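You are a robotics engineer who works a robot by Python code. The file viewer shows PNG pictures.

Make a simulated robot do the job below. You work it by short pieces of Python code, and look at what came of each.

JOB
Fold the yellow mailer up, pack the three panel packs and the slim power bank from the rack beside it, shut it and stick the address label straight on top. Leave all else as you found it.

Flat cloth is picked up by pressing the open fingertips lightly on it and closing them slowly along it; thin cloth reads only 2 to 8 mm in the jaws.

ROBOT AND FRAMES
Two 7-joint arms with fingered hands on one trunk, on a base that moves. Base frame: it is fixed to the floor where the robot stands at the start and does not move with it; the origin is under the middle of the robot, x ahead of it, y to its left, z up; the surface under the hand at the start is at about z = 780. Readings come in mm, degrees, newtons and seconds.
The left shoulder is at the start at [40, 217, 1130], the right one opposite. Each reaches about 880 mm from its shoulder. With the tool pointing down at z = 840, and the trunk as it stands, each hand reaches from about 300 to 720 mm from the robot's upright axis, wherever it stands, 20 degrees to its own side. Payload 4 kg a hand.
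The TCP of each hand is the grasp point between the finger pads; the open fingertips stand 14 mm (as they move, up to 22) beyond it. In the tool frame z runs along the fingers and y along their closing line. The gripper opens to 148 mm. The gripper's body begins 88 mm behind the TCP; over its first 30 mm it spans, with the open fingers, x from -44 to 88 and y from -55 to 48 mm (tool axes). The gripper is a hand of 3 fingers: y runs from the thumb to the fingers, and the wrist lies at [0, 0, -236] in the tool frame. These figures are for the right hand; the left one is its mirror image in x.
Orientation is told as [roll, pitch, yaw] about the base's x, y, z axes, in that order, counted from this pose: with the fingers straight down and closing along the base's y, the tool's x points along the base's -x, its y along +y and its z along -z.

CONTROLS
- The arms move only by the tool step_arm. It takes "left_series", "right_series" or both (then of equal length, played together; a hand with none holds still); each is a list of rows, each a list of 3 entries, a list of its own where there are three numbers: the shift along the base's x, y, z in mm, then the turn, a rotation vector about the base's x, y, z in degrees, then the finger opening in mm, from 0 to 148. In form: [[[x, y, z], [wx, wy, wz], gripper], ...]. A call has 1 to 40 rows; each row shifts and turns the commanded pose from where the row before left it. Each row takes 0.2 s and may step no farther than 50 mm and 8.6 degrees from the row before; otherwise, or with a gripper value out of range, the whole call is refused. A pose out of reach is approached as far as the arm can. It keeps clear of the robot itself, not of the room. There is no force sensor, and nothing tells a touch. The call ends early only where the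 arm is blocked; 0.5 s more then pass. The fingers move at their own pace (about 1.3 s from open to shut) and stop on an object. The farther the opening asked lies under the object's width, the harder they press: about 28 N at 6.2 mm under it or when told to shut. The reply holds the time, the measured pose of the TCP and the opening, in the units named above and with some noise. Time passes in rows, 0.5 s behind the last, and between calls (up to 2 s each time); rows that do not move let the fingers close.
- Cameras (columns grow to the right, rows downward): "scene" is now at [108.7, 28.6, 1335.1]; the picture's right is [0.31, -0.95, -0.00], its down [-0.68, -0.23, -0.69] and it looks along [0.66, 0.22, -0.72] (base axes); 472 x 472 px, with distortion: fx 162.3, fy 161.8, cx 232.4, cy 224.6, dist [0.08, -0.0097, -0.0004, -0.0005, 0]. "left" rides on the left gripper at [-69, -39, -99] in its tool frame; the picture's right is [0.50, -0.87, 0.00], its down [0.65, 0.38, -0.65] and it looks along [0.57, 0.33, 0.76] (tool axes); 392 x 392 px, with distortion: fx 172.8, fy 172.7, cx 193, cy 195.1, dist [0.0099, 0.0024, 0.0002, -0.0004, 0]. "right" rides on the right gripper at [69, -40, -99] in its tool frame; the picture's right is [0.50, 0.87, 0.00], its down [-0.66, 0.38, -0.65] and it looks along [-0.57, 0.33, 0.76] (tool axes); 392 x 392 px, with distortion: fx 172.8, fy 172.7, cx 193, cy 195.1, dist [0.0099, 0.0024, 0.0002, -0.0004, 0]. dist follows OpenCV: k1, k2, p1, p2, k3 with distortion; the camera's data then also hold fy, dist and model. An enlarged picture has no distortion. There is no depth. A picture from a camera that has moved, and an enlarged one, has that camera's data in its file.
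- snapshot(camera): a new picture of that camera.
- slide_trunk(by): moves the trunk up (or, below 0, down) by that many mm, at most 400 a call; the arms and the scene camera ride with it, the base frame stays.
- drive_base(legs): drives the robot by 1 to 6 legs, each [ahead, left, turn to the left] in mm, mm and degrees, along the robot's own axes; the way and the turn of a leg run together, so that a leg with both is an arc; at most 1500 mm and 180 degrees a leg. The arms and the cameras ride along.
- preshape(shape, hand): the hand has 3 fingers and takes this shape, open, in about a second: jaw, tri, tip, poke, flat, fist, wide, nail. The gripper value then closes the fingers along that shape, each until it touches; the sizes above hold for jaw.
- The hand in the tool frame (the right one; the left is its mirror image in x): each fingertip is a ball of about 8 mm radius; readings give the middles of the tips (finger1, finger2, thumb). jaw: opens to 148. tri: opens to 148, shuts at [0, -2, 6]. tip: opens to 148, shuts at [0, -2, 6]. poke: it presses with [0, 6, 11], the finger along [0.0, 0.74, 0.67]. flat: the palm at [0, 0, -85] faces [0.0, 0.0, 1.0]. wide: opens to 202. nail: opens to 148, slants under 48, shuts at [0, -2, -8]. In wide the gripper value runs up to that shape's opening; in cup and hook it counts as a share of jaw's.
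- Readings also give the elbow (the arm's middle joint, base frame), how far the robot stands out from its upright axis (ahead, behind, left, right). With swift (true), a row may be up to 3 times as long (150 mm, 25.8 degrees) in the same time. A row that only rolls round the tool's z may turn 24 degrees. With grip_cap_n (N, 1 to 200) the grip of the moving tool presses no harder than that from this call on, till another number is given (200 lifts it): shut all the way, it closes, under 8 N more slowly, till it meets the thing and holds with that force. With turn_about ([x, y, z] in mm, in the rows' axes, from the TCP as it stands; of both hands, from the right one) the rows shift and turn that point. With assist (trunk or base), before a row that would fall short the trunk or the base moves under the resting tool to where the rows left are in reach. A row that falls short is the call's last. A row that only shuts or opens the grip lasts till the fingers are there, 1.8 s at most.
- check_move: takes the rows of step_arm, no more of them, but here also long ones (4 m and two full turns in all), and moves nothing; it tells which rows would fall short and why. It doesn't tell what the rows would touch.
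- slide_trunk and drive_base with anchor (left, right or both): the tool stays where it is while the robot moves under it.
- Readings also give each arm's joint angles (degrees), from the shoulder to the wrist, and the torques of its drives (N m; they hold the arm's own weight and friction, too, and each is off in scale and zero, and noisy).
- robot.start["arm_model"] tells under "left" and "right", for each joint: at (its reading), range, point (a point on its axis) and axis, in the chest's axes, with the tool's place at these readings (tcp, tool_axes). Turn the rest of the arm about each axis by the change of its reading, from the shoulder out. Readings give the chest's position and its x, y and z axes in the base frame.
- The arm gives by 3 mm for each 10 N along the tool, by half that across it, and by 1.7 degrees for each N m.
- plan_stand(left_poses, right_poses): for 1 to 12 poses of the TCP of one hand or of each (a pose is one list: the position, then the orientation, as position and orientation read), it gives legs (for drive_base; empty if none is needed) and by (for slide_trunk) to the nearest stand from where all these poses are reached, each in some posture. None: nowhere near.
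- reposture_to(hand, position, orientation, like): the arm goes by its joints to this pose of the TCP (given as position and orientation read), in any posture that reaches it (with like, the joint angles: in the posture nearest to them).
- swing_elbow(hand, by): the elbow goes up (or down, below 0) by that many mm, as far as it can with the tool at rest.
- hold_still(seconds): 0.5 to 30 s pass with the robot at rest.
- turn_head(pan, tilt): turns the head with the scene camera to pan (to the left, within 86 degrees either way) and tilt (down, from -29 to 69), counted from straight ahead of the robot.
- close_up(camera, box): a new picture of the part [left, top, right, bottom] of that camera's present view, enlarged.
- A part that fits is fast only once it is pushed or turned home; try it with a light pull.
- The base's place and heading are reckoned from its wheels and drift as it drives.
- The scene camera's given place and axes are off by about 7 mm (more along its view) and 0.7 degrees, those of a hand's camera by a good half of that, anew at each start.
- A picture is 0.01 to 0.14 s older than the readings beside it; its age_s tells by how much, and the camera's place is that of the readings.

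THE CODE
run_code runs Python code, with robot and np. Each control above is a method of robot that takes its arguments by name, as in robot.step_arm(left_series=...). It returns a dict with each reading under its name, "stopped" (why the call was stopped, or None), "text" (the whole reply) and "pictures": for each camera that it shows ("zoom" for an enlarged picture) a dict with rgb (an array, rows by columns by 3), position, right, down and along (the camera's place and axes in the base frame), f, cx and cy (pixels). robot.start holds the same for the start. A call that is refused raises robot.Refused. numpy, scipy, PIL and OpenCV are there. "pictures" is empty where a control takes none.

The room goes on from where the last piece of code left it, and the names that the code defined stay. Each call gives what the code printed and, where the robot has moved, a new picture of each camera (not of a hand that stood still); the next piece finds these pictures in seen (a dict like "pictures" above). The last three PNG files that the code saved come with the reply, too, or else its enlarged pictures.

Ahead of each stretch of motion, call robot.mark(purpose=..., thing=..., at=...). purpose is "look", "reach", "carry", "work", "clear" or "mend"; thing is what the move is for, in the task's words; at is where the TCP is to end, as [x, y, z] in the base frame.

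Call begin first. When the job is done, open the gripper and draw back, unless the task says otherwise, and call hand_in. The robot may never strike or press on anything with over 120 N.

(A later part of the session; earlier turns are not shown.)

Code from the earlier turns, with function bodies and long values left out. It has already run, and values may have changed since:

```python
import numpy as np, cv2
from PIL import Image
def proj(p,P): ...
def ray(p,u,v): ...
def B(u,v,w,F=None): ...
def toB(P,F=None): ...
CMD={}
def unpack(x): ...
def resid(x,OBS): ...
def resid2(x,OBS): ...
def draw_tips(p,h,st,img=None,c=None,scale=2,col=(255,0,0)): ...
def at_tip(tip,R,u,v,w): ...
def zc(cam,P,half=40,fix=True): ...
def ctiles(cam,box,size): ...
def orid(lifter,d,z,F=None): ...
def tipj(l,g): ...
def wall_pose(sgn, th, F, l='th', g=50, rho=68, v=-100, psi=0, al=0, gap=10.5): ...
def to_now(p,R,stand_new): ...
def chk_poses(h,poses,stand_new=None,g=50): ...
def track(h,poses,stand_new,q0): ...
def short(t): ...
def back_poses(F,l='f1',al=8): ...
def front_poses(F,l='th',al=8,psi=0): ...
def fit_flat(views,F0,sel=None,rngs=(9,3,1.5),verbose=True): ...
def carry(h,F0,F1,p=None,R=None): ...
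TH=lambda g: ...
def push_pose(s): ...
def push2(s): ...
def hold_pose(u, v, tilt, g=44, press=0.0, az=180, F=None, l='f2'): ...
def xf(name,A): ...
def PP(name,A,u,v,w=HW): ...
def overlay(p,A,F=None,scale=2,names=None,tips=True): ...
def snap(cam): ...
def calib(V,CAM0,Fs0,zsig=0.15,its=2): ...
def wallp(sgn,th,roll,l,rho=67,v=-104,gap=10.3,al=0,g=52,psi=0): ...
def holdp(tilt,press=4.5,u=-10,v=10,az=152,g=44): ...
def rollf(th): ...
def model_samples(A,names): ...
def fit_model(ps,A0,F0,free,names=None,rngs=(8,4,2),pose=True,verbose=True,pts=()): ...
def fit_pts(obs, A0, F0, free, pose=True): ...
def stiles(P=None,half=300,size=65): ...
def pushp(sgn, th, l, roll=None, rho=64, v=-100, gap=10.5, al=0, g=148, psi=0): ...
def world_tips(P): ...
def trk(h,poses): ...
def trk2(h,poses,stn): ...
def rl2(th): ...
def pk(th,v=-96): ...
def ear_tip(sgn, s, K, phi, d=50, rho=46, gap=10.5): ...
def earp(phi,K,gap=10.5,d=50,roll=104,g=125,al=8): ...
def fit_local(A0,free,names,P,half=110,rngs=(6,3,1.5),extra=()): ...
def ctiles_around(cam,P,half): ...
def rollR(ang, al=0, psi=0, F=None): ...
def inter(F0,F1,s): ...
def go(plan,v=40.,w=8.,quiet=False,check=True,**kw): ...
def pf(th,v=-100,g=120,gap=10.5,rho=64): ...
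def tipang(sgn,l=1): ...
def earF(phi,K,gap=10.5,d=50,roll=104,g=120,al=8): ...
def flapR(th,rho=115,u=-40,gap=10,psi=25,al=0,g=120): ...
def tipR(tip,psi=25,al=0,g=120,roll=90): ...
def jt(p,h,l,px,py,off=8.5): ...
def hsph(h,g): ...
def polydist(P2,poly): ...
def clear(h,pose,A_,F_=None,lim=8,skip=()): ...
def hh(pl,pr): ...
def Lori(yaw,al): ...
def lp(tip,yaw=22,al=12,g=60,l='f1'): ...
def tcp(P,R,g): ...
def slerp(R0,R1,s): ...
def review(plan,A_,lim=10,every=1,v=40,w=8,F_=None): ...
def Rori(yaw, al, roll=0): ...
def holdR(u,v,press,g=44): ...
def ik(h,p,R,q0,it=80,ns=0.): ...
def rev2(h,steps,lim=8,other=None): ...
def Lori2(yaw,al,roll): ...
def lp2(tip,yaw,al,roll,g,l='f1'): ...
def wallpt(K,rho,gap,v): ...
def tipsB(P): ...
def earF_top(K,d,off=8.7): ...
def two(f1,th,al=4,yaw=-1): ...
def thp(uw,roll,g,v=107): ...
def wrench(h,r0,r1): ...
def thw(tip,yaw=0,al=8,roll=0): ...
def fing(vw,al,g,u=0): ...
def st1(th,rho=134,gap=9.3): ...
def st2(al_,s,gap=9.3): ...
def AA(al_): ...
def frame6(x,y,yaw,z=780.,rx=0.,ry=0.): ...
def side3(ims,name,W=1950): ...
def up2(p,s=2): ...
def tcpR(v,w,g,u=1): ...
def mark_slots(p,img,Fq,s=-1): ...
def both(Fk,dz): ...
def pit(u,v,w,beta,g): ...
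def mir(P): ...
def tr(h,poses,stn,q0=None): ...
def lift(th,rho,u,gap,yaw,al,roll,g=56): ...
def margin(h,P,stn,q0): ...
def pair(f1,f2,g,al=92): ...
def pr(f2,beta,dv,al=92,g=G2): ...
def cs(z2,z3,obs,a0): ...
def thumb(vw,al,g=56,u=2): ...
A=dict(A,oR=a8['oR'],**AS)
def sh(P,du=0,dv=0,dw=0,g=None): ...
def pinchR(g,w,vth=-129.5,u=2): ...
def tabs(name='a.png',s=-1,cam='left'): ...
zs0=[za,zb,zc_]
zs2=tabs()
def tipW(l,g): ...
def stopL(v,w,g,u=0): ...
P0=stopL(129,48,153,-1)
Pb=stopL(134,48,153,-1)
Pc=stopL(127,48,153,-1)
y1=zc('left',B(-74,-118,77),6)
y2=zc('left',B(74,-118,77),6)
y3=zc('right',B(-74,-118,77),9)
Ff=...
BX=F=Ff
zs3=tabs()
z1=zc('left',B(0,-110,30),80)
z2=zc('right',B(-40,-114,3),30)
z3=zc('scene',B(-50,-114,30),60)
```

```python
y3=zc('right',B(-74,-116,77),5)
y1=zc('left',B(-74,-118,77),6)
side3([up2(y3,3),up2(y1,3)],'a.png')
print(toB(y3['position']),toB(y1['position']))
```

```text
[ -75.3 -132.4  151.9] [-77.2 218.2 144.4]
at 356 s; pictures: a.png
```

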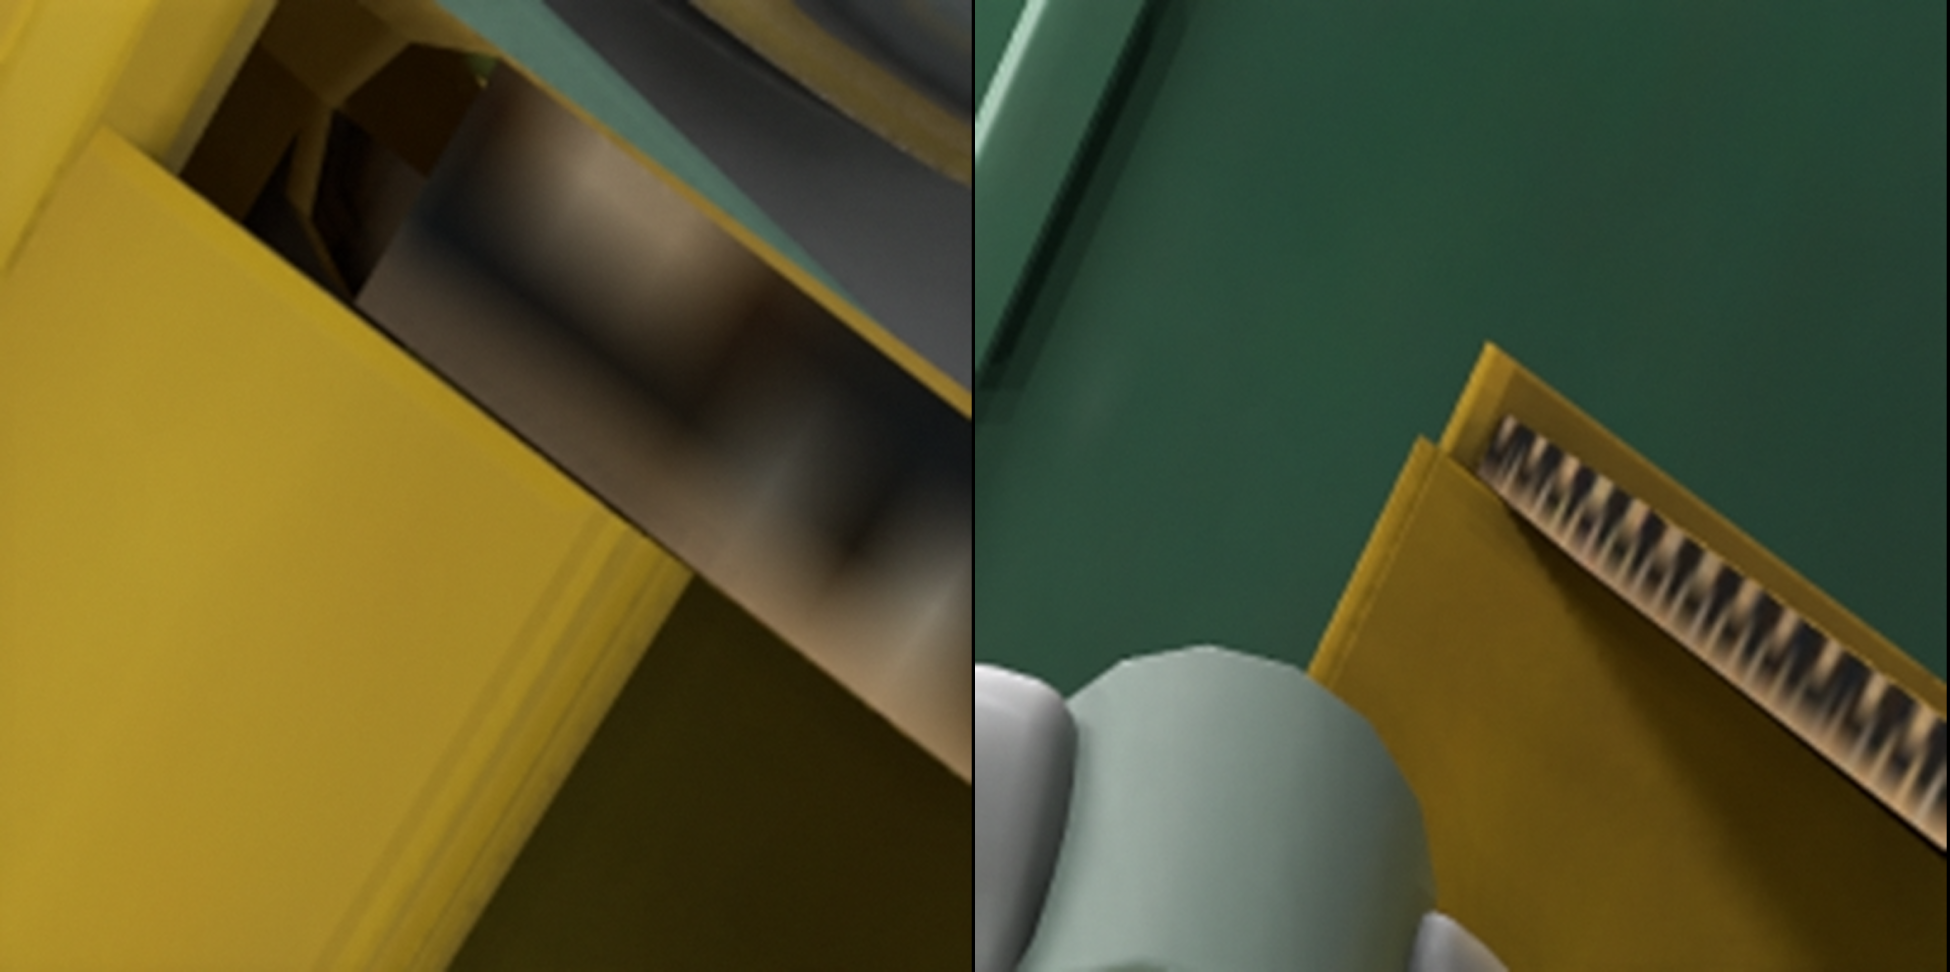

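```python
def onpl(p,x,y,ax,val,s=1.):
    d=BX['R'].T@ray(p,(x+.5)/s-.5,(y+.5)/s-.5); o=toB(p['position']); return o+d*(val-o[ax])/d[ax]
s=972/392
for nm,x,y,v in (('outer',513,342,-120.2),('outer',467,447,-120.2),('inner',445,435,-114.2),('inner',335,670,-114.2),('Ftop',535,417,-118.2),('Ftop',503,470,-118.2)):
    print(nm,np.round(onpl(y1,x,y,1,v,s),2))
s=647/392
z=zs3[1]
for nm,x,y in (('panel edge',975-650,308),('tab corner',1008-650,303),('capsule',1015-650,277),('capsule',1185-650,5),('rim',992-650,331),('rim',1010-650,304),('farrim',978-650,317)):
    print(nm,np.round(onpl(z,x,y,1,-112.2,s),2),np.round(onpl(z,x,y,2,2.6,s),2))
Image.fromarray(up2(zs3[1],4)).save('a.png')
```

```text
outer [ -79.  -120.2   78.8]
outer [ -74.9 -120.2   78.7]
inner [ -74.8 -114.2   80.9]
inner [ -65.5 -114.2   80.9]
Ftop [ -77.3 -118.2   77. ]
Ftop [ -75.  -118.2   77.2]
panel edge [ -27.1 -112.2    6.2] [ -25.8 -120.9    2.6]
tab corner [ -28.6 -112.2    4.1] [ -28.1 -115.7    2.6]
capsule [ -30.5 -112.2    4.8] [ -29.7 -117.3    2.6]
capsule [ -52.4 -112.2    5. ] [ -51.9 -118.     2.6]
rim [ -26.3 -112.2    3.9] [ -25.8 -115.3    2.6]
rim [ -28.6 -112.2    3.9] [ -28.2 -115.2    2.6]
farrim [ -26.6 -112.2    5.6] [ -25.5 -119.3    2.6]
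at 356 s; pictures: a.png
```

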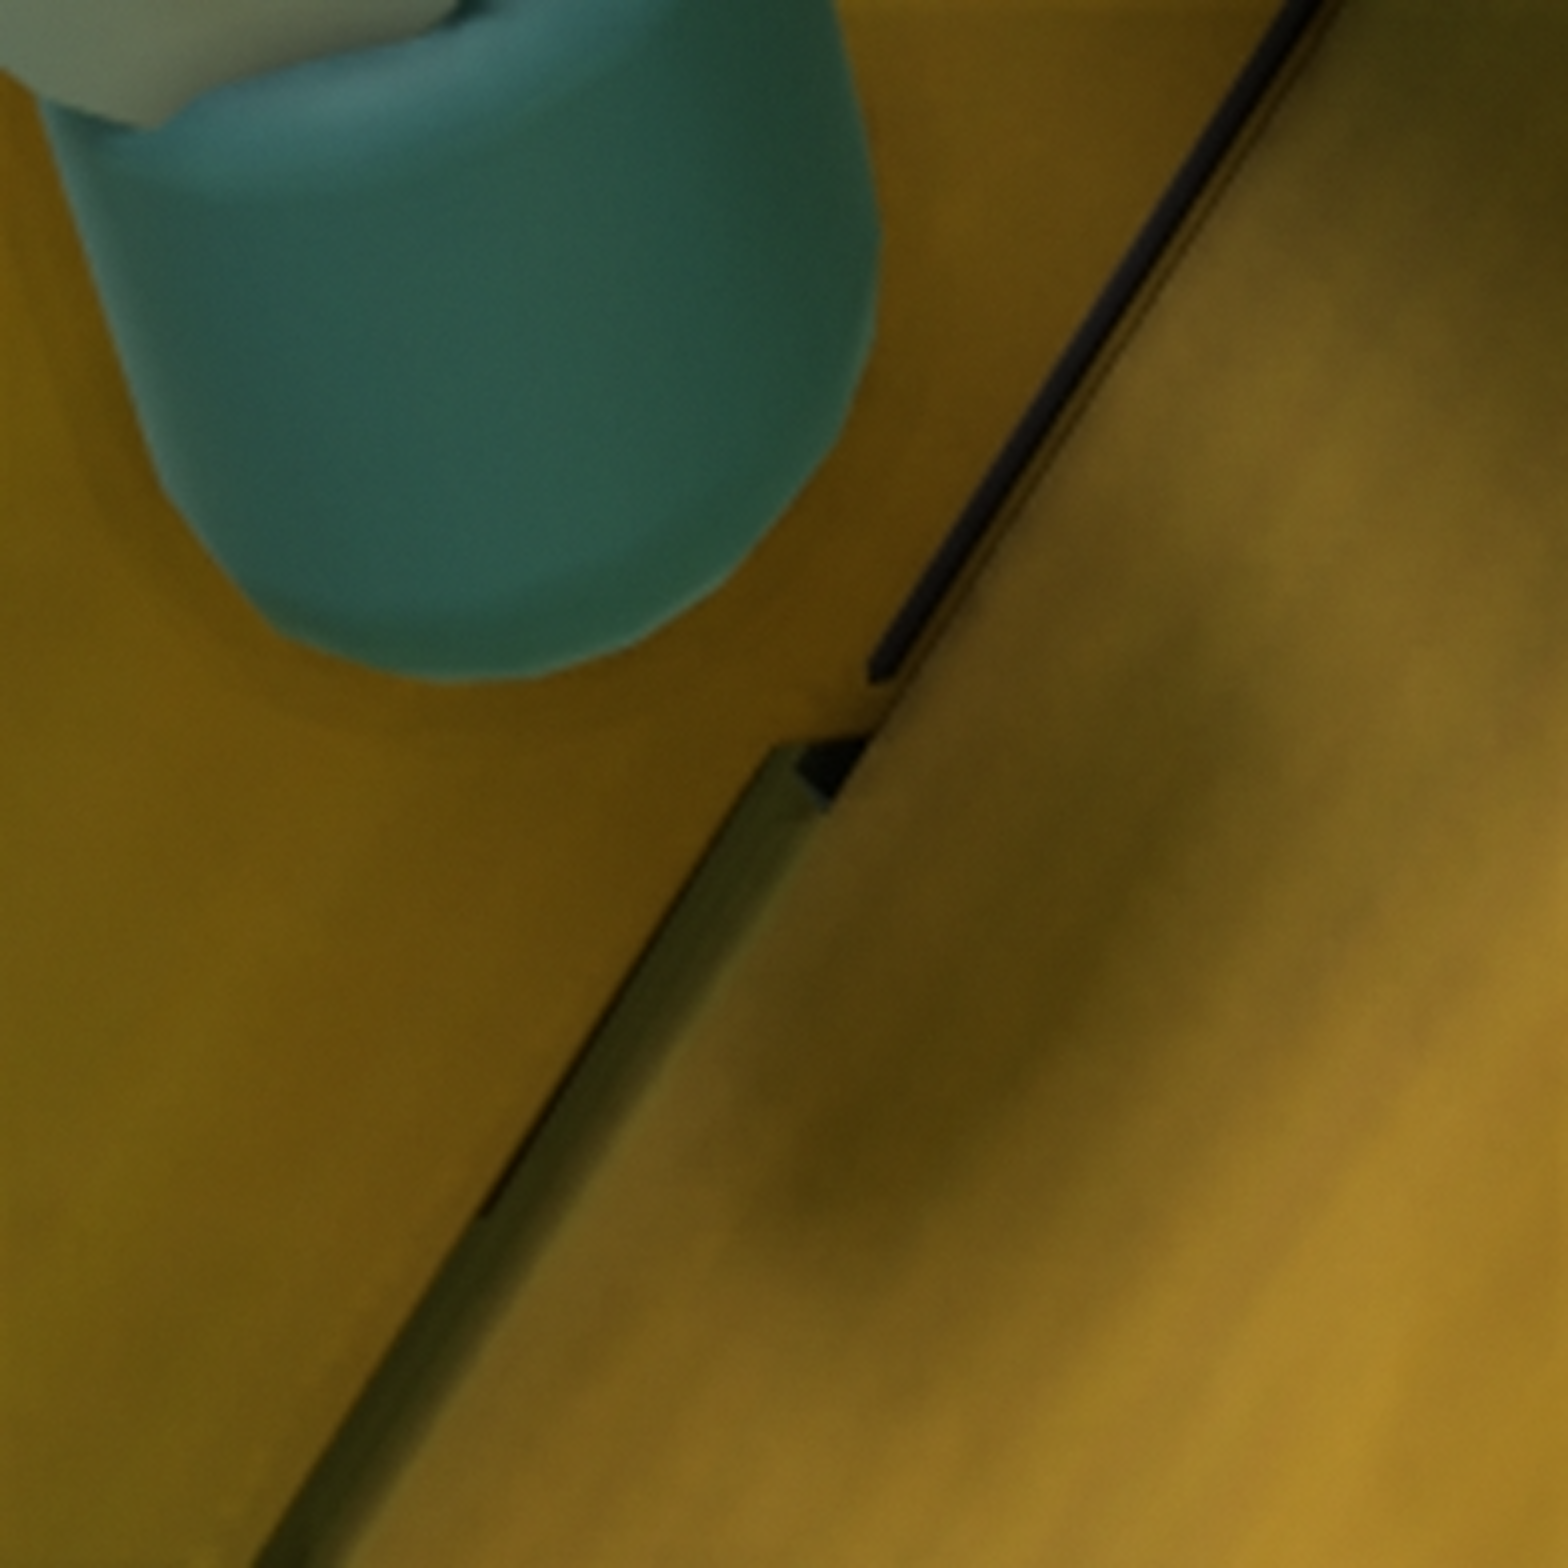

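```python
s=972/392
print(onpl(y3,640,535,2,80.3,s),onpl(y3,395,930,2,80.3,s))
za_=zc('right',B(40,-116,79),12); Image.fromarray(up2(za_)).save('b.png')
for P in (fing((-80,97),90,50,1),fing((-114.7,97),90,50,1),fing((-114.7,88),90,50,1)):
    rev2('right',[(P,{})])
```

```text
[ -74.5 -115.3   80.3] [ -70.5 -115.2   80.3]
   [1, -96, 103]  [85, 29, -87, 121, -131, 114, 140] hh 164 {} 
   [1, -131, 103]  [85, 34, -87, 123, -130, 113, 136] hh 198 {} 
   [1, -131, 94]  [84, 34, -87, 123, -131, 112, 137] hh 197 {} f1.tip/sR:-0 f2.tip/sR:-0 f1.tip/iR:-0 f2.tip/iR:-0 f2.tip/oR:3 f1.tip/oR:3 f1.d/iR:4
at 356 s; pictures: b.png
```

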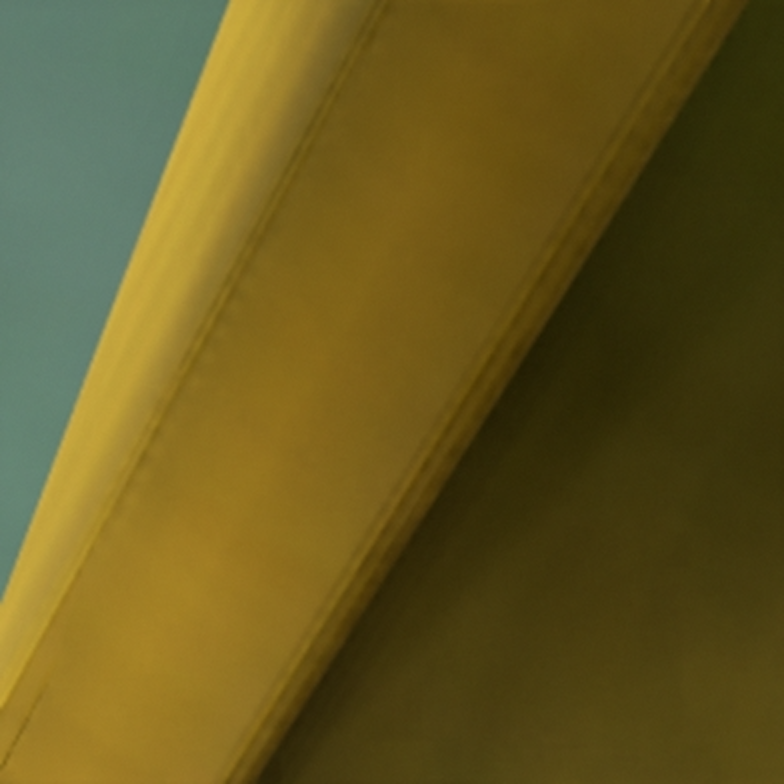

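```python
Pp=fing((-115.8,78),90,50,1)
robot.mark(purpose='work',thing='press the ridge of the right side wall home',at=Pp[0].tolist())
go([{'right':fing((-86,92),90,50,1),'n':3,'ramp':True},{'right':fing((-106,98),90,50,1)},{'right':fing((-115.8,93),90,50,1)},{'right':fing((-115.8,87),90,50,1)},{'right':Pp,'n':3}],grip_cap_n=28)
zs4=tabs()
y1=zc('left',B(-74,-118,77),6); z1=zc('left',B(0,-110,60),80); y3=zc('right',B(-74,-116,77),9)
side3([up2(y1),up2(z1),up2(y3)],'b.png')
```

```text
t 358.2 stopped: None | base [103.4, -272.4, -0.3] chest z 1132.1
  left box [ -1.5 124.3  90.1] err [ 0.5  1.7 -0.3] rot err [-0.5 -0.5  0. ] gap 152.8 wide q [ 35.  66. -66. 113. -33.  44. 121.]
     tips(box) [[-1.8, 107.9, 173.1], [73.4, 125.3, 47.4], [-73.3, 126.2, 47.5]]
  right box [   0.9 -129.2   95.3] err [-0.1  3.1 11.3] rot err [ 0.4 -0.3  0.2] gap 50.8 jaw q [  82.   35.  -84.  124. -134.  116.  135.]
     tips(box) [[-27.4, -113.9, 89.9], [29.4, -113.9, 91.0], [1.2, -162.0, 89.5]]
at 358 s; pictures: scene, right, a.png, b.png
```

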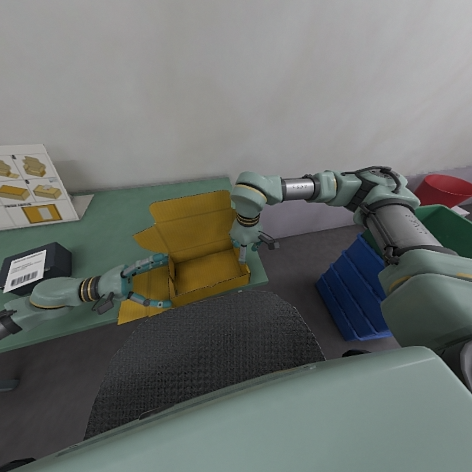

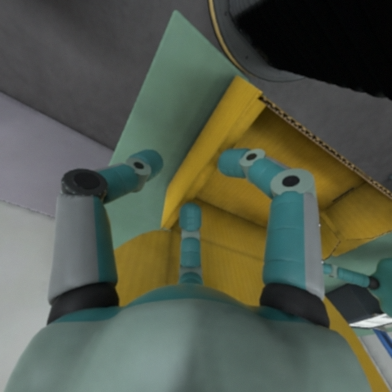

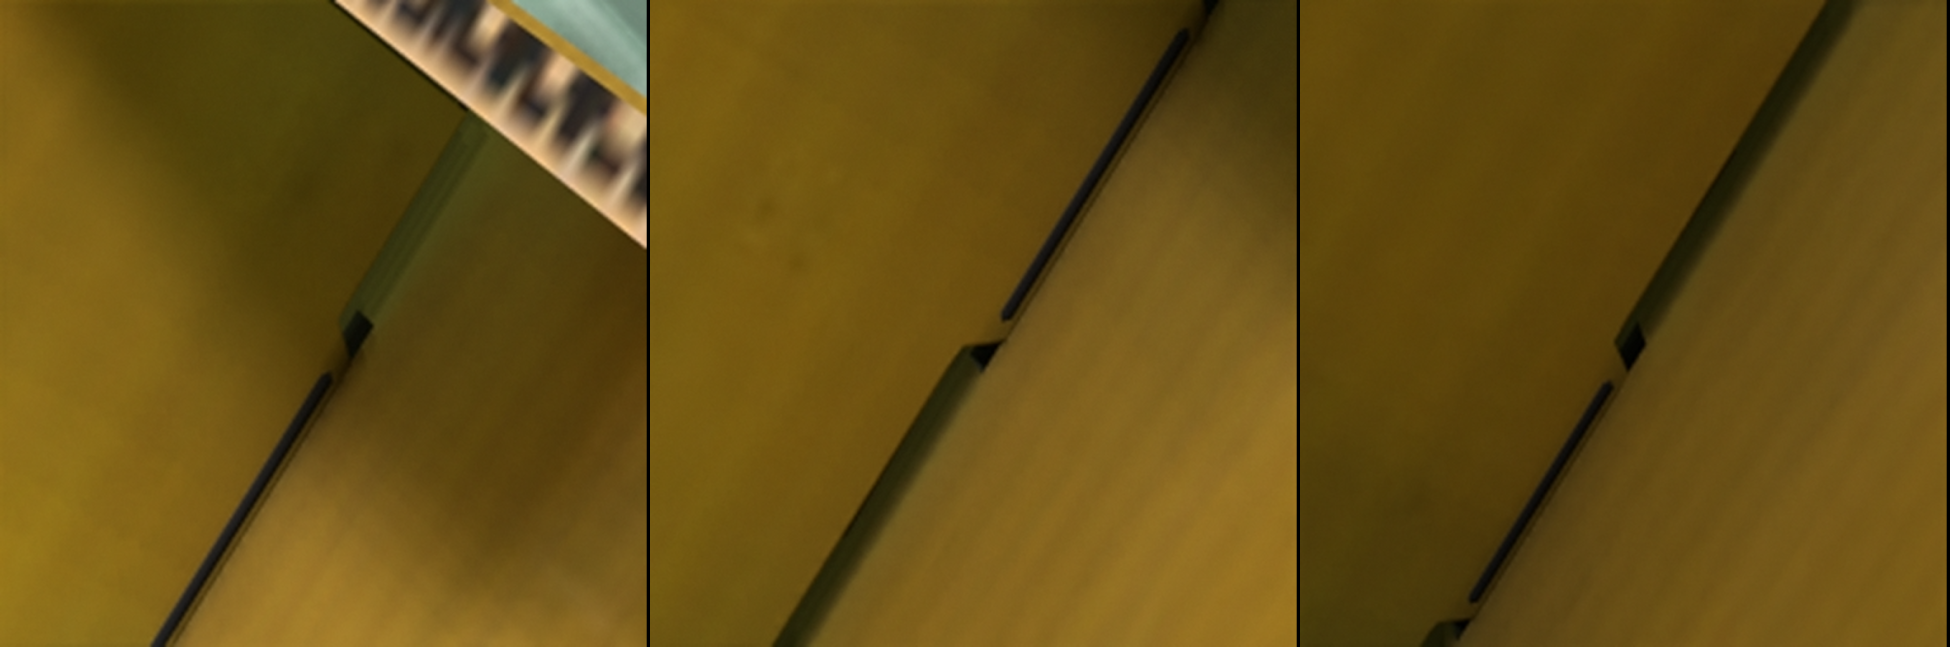

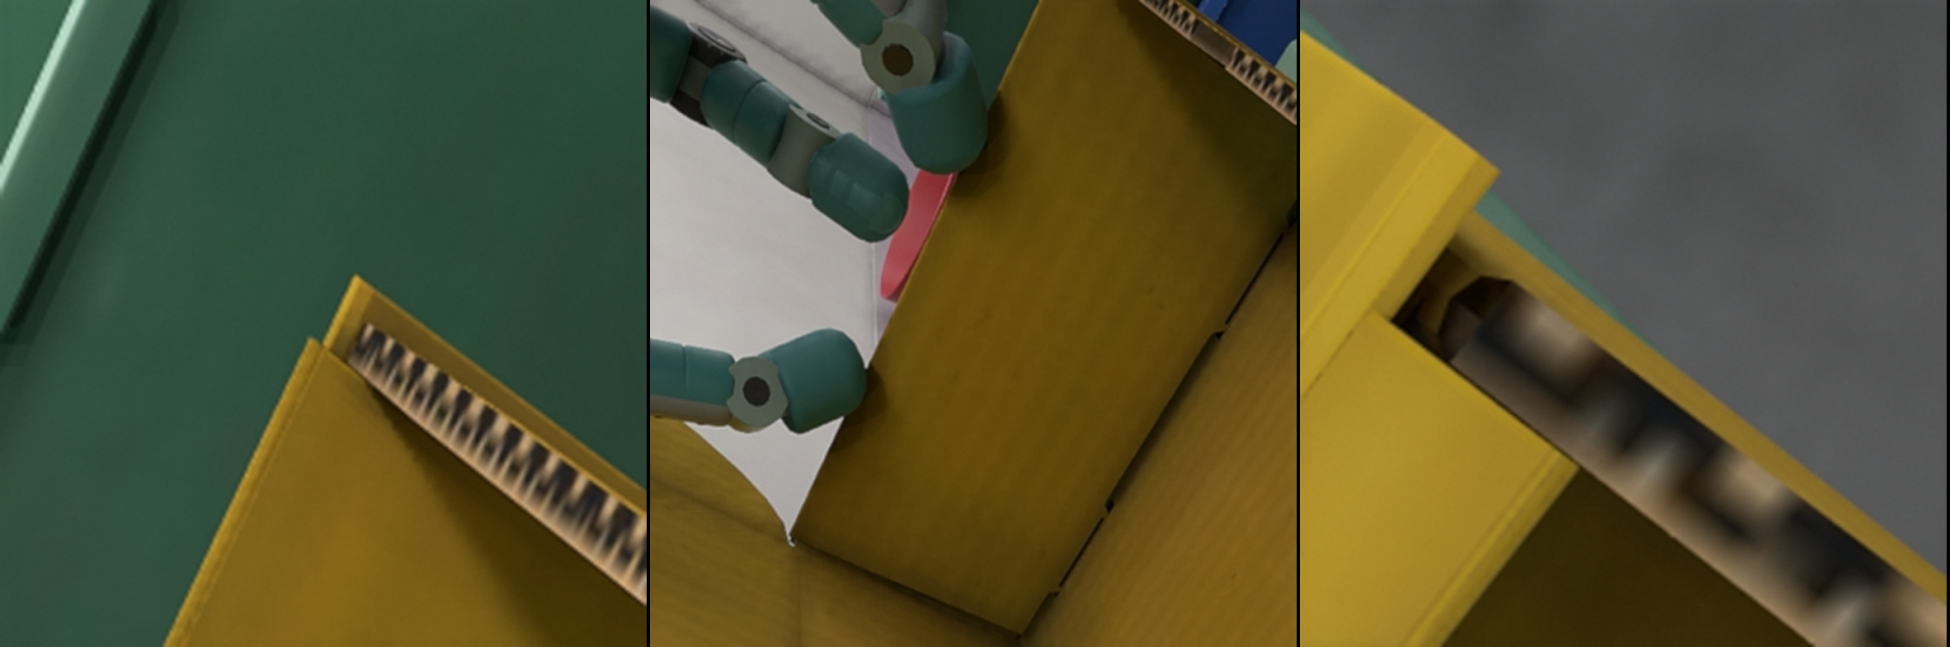

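```python
def rect(z,u0,u1,w0,w1,v,k=40,Fq=None):
    U,W=np.meshgrid(np.arange(u1,u0,-1/k),np.arange(w1,w0,-1/k)); Fq=Fq or BX
    X=Fq['o']+np.stack([U,np.full_like(U,v),W],-1).reshape(-1,3)@Fq['R'].T; uv,_=proj(z,X)
    return cv2.remap(z['rgb'],uv[:,0].reshape(U.shape).astype(np.float32),uv[:,1].reshape(U.shape).astype(np.float32),cv2.INTER_CUBIC)
ims=[rect(z[1],-42,-12,-2,12,v) for z,v in ((zs0,-116),(zs2,-116),(zs3,-114),(zs4,-114))]
ims=[np.clip(i.astype(float)*1.8,0,255).astype(np.uint8) for i in ims]
for i in ims:
    for k in range(0,i.shape[0],40): i[k,:25]=255
Image.fromarray(np.vstack([np.hstack(ims[:2]),np.hstack(ims[2:])])).resize((1920,896)).save('a.png')
```

```text
at 358 s; pictures: a.png
```

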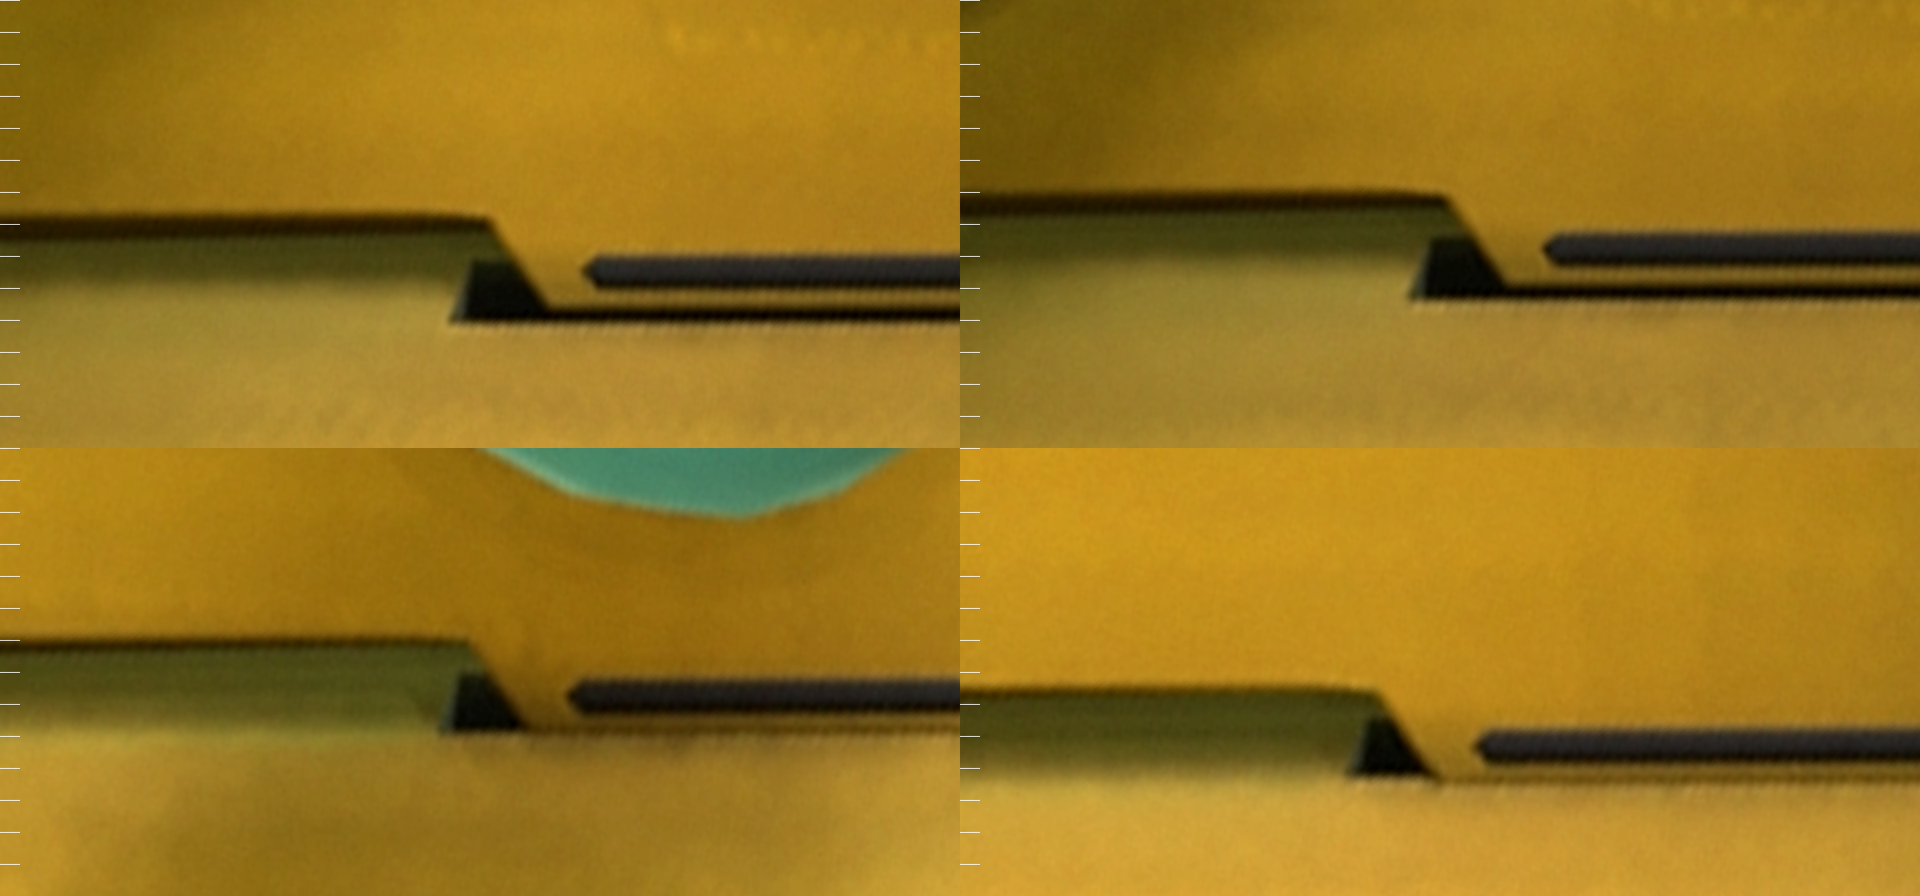

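```python
A.update(oR=90.5,sR=70,iR=109.5,K=90.5)
def Lp(u,v,w,al,g,yaw=0,roll=0): return (B(u,v,w),Lori2(yaw,al,roll),float(g))
W=[Lp(-2,135,120,12,153),Lp(-2,125,140,22,80),Lp(0,50,120,35,0),Lp(0,-40,62,35,0),Lp(0,-88,30,35,0),Lp(0,-97,24,35,0)]
rev2('left',[(w,{}) for w in W])
print([tipsB(w) for w in W[-2:]])
```

```text
[-2, 135, 120]  [44, 70, -70, 117, -36, 43, 130] hh 203 {} f1.tip/dL:3 f1.d/dL:4
   [-2, 125, 140]  [61, 71, -82, 124, -52, 38, 156] hh 191 {} 
   [0, 50, 120]  [107, 48, -136, 129, -38, 6, 170] hh 133 {} 
   [0, -40, 62]  [97, 30, -134, 122, -25, -10, 168] hh 54 {} 
   [0, -88, 30]  [90, 22, -131, 116, -17, -14, 163] hh 20 {} f2.d/iR:7 f2.tip/iR:7
   [0, -97, 24]  [88, 22, -129, 115, -11, -14, 156] hh 16 {} f2.d/iR:-2 f2.tip/iR:-2 f2.m/iR:0 f2.d/eFR:3 f2.d/eKR:3 f2.tip/eFR:3 f2.tip/eKR:3
[[[7, -91, 23], [0, -98, 33], [-7, -91, 23]], [[7, -100, 17], [0, -107, 27], [-7, -100, 17]]]
at 358 s; pictures: none, as the robot has not moved
```

```python
W=[Lp(-4,138,112,12,140),Lp(-2,122,140,22,70),Lp(0,50,120,35,0),Lp(0,-40,62,35,0),Lp(0,-89,24,35,0)]
rev2('left',[(w,{}) for w in W])
robot.mark(purpose='mend',thing='push the tabs of the right side wall fully over their slots',at=W[-1][0].tolist())
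go([{'left':w,'ramp':True} for w in W[:-1]]+[{'left':W[-1],'right':fing((-116.5,85),90,50,1),'v':22}])
zs5=tabs()
z1=zc('left',B(0,-110,40),80); z3=zc('scene',B(0,-100,30),70)
side3([up2(z1),up2(z3),up2(snap('left'))],'b.png')
```

```text
[-4, 138, 112]  [42, 70, -70, 116, -36, 44, 129] hh 206 {} 
   [-2, 122, 140]  [62, 71, -82, 124, -53, 37, 157] hh 191 {} 
   [0, 50, 120]  [107, 48, -136, 129, -38, 6, 170] hh 133 {} 
   [0, -40, 62]  [97, 30, -134, 122, -25, -10, 168] hh 54 {} 
   [0, -89, 24]  [89, 22, -131, 115, -18, -14, 163] hh 21 {} f2.d/iR:6 f1.d/base:6 th.d/base:6 f2.tip/iR:6 th.tip/base:7 f1.tip/base:7 f1.m/base:8
t 361.7 stopped: None | base [103.5, -272.4, -0.3] chest z 1134.5
  left box [  2.  -90.   24.2] err [ 2.  -1.   0.2] rot err [-0.3 -0.4 -0.2] gap 12.5 wide q [  88.   24. -128.  116.   -8.  -15.  151.]
     tips(box) [[1.5, -102.7, 31.2], [13.9, -90.7, 15.3], [-12.5, -90.0, 13.7]]
  right box [  -0.1 -133.3   95.6] err [-1.1 -0.3  4.6] rot err [0.2 0.1 0.2] gap 47.6 jaw q [  82.   35.  -84.  124. -133.  116.  135.]
     tips(box) [[-27.6, -114.5, 88.5], [28.5, -114.8, 88.6], [0.1, -166.1, 89.9]]
at 362 s; pictures: scene, left, a.png, b.png
```

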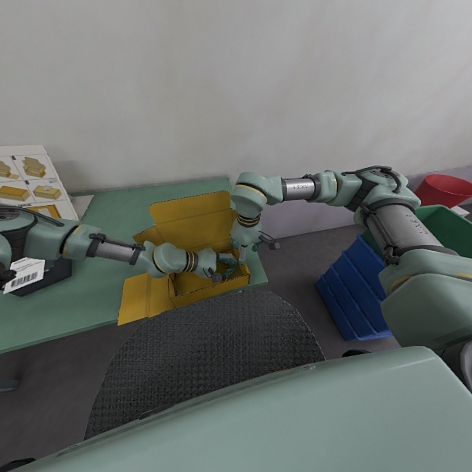

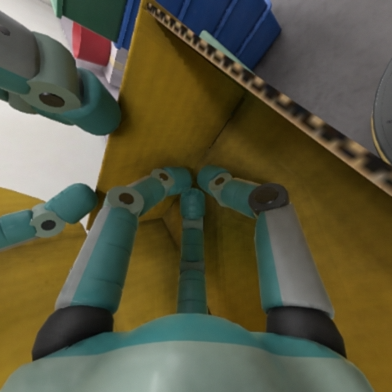

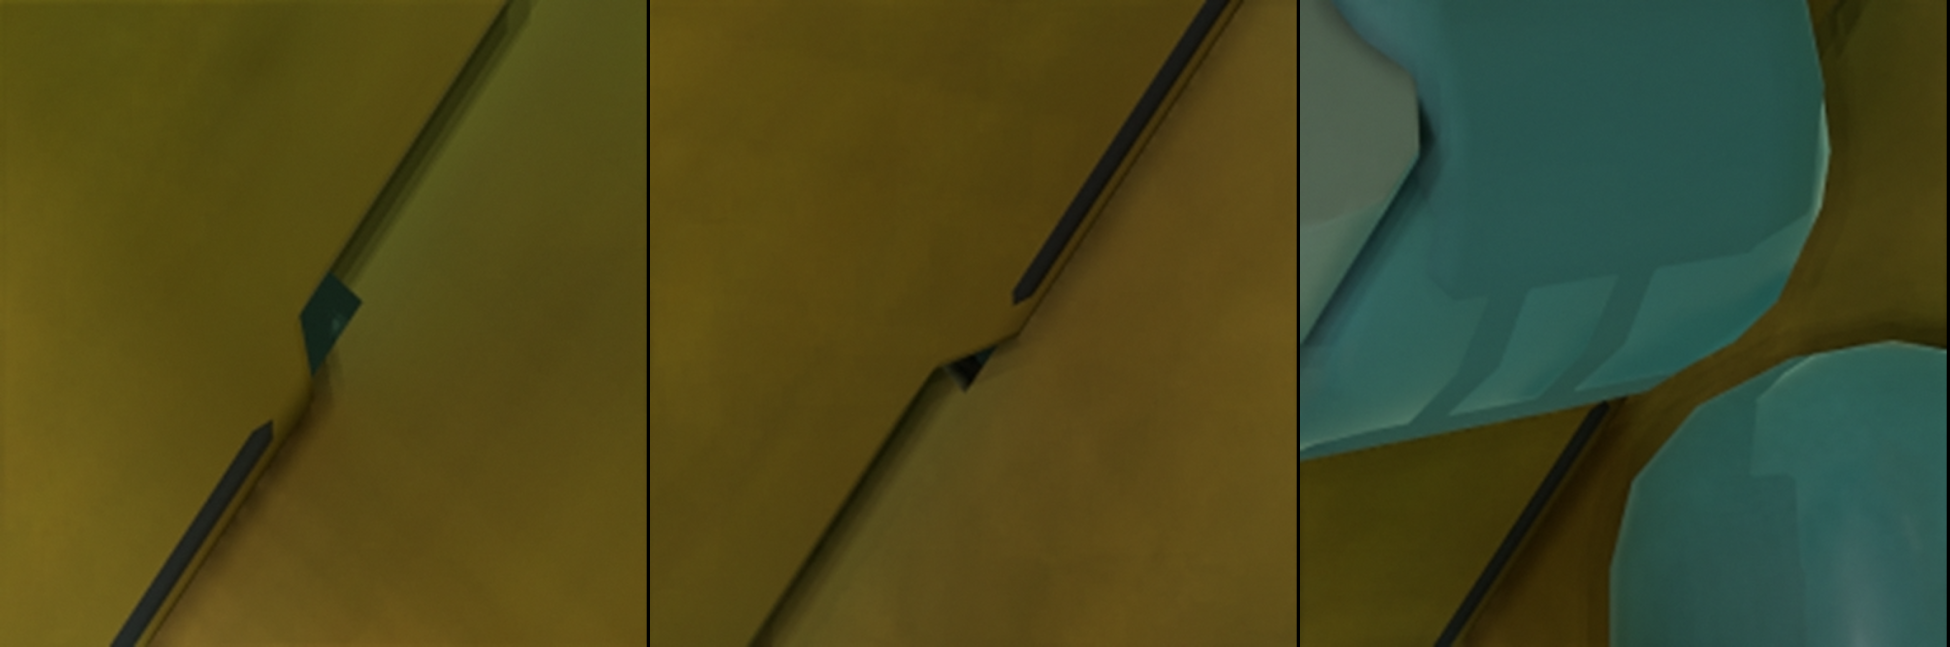

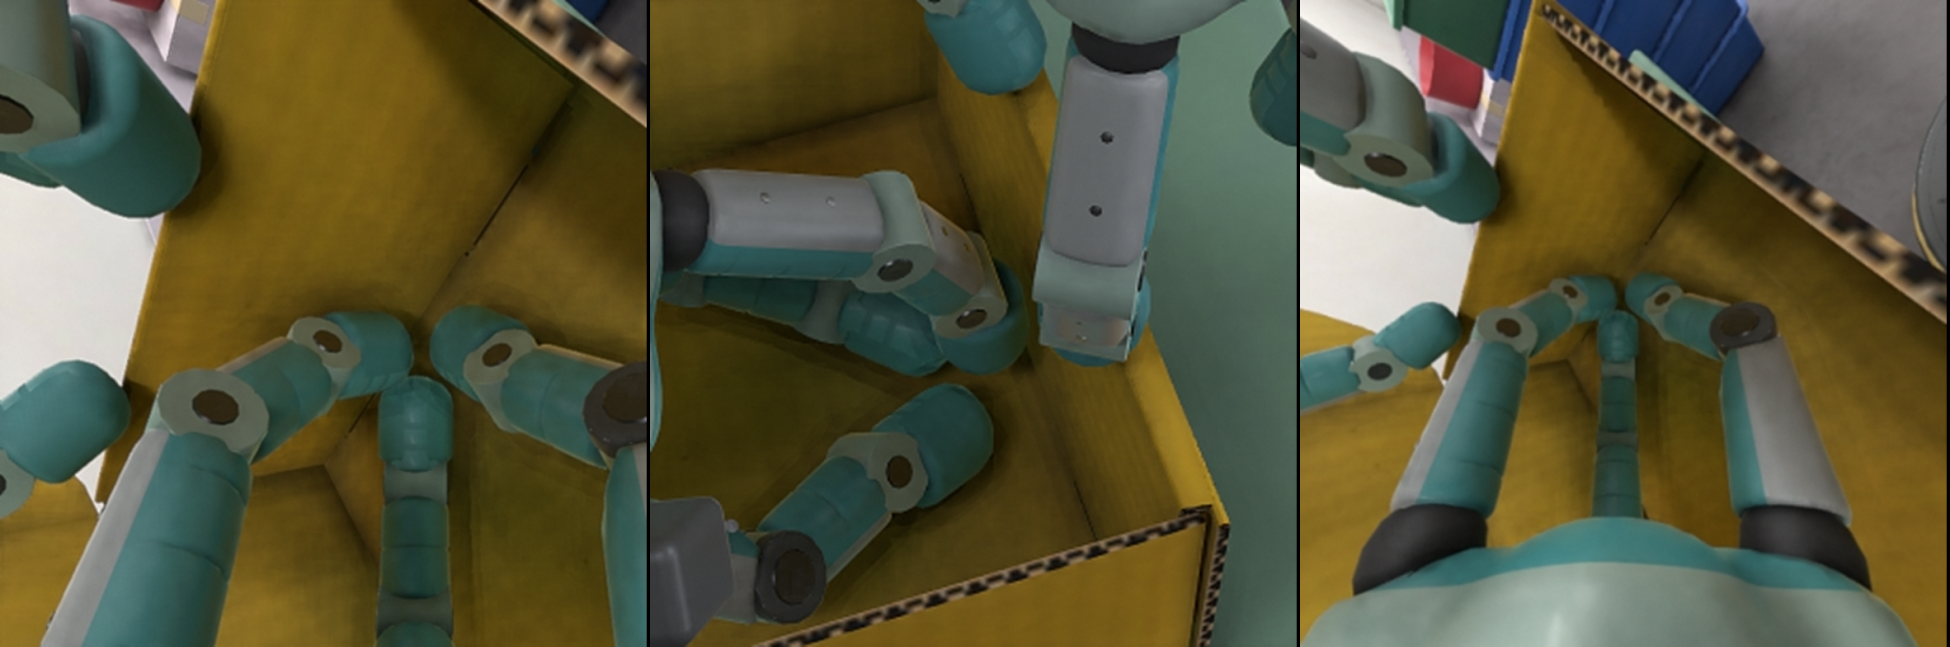

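```python
def tabs2(name='a.png',s=-1,cam='left'):
    zs=[zc(cam,B(u,s*113,3),8) for u in (-54,-26)]+[zc(cam,B(-72,s*116,78),8)]
    side3([np.clip(up2(z).astype(float)*1.5,0,255).astype(np.uint8) for z in zs],name); return zs
t0=tabs2('b.png')
go([{'left':Lp(0,-94,25,35,0),'n':3}])
t1=tabs2()
```

```text
t 363.2 stopped: None | base [103.5, -272.4, -0.3] chest z 1134.0
  left box [  0.4 -92.8  25.8] err [0.4 1.2 0.8] rot err [-0.4 -0.4  0.1] gap 0.0 wide q [  87.   24. -127.  116.   -4.  -15.  147.]
     tips(box) [[0.5, -102.0, 25.5], [6.0, -96.4, 19.0], [-6.2, -95.5, 19.7]]
  right box [   0.  -131.7   95.1] err [-1.   1.3  4.1] rot err [0.2 0.  0.3] gap 50.3 jaw q [  82.   35.  -84.  124. -134.  116.  136.]
     tips(box) [[-29.1, -114.9, 89.6], [28.8, -114.2, 88.4], [0.3, -164.4, 89.4]]
at 363 s; pictures: scene, left, b.png, a.png
```

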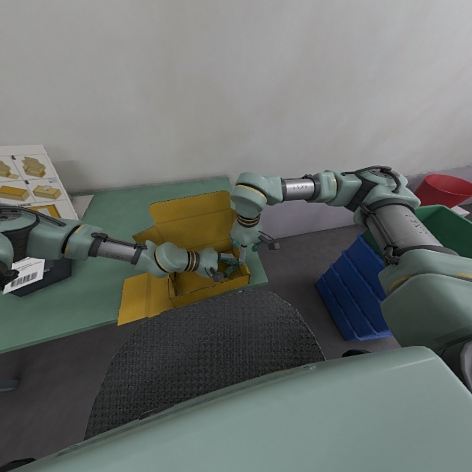

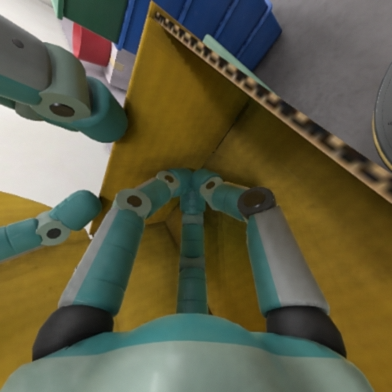

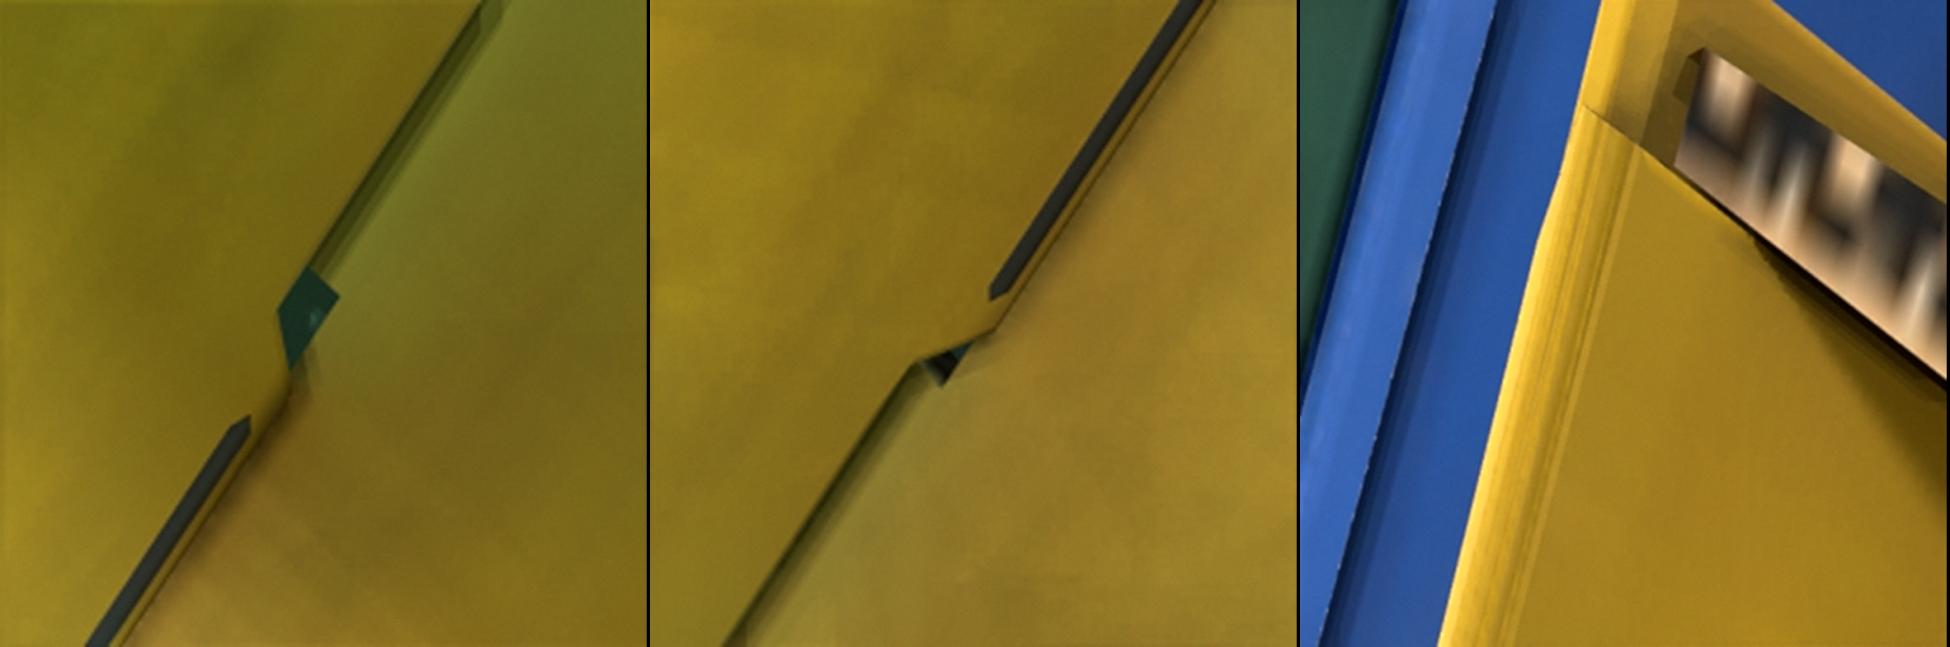

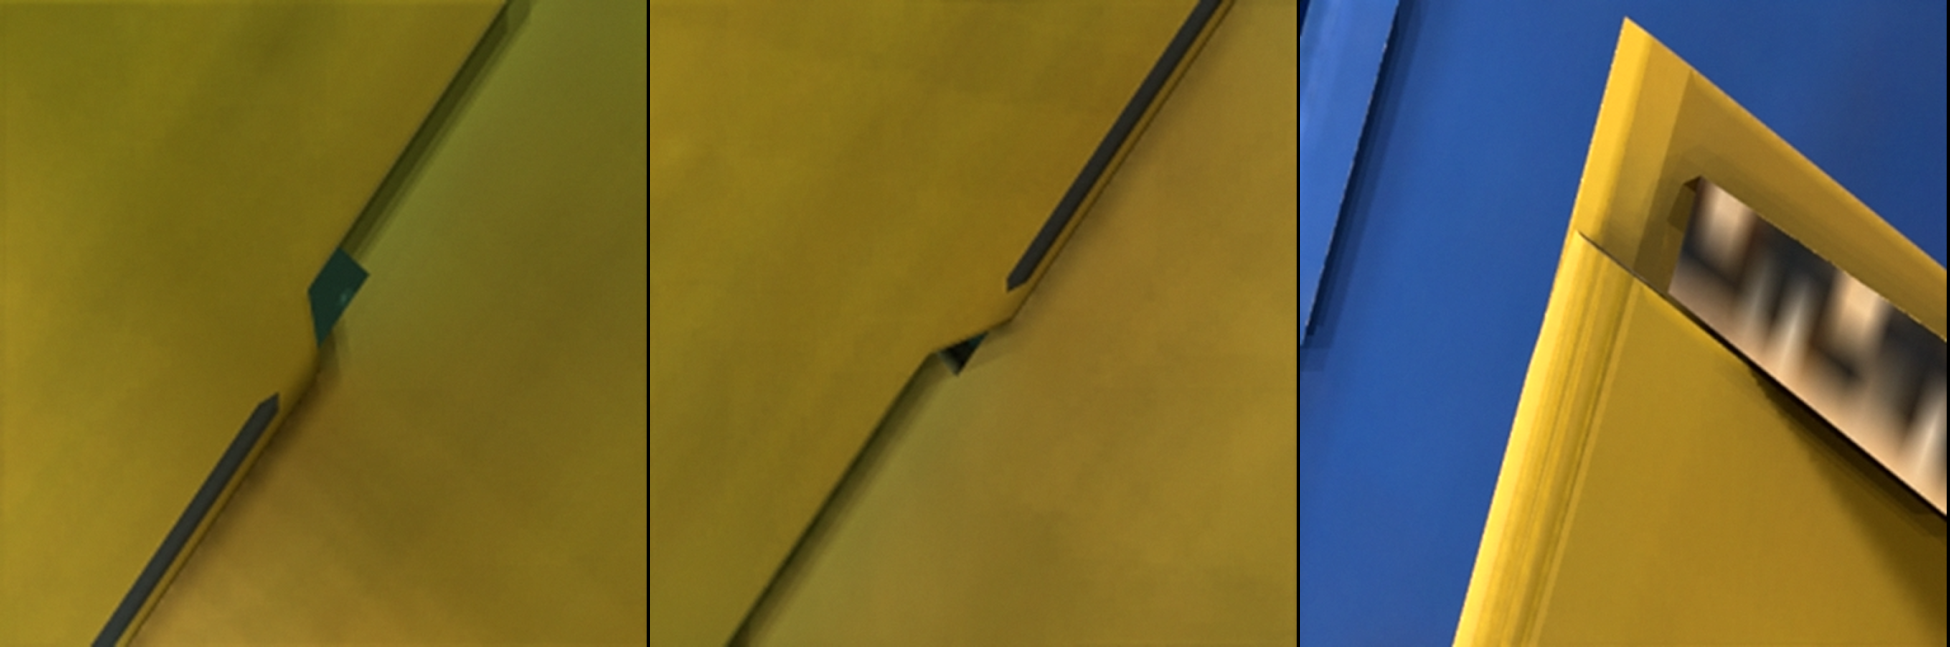

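```python
go([{'left':Lp(0,-99,24,35,0),'n':3}])
t2=tabs2()
```

```text
t 364.4 stopped: None | base [103.5, -272.4, -0.3] chest z 1133.7
  left box [  1.1 -96.6  23.9] err [ 1.1  2.4 -0.1] rot err [-0.4 -0.4  0.1] gap 0.0 wide q [  87.   23. -127.  116.   -4.  -15.  148.]
     tips(box) [[1.2, -105.9, 23.6], [6.7, -100.3, 17.1], [-5.5, -99.4, 17.8]]
  right box [   0.3 -131.6   95.1] err [-0.7  1.4  4.1] rot err [ 0.2 -0.1  0.3] gap 49.9 jaw q [  82.   35.  -84.  124. -134.  116.  136.]
     tips(box) [[-29.0, -116.3, 89.0], [29.2, -115.0, 88.9], [0.6, -164.4, 89.4]]
at 364 s; pictures: scene, left, a.png
```

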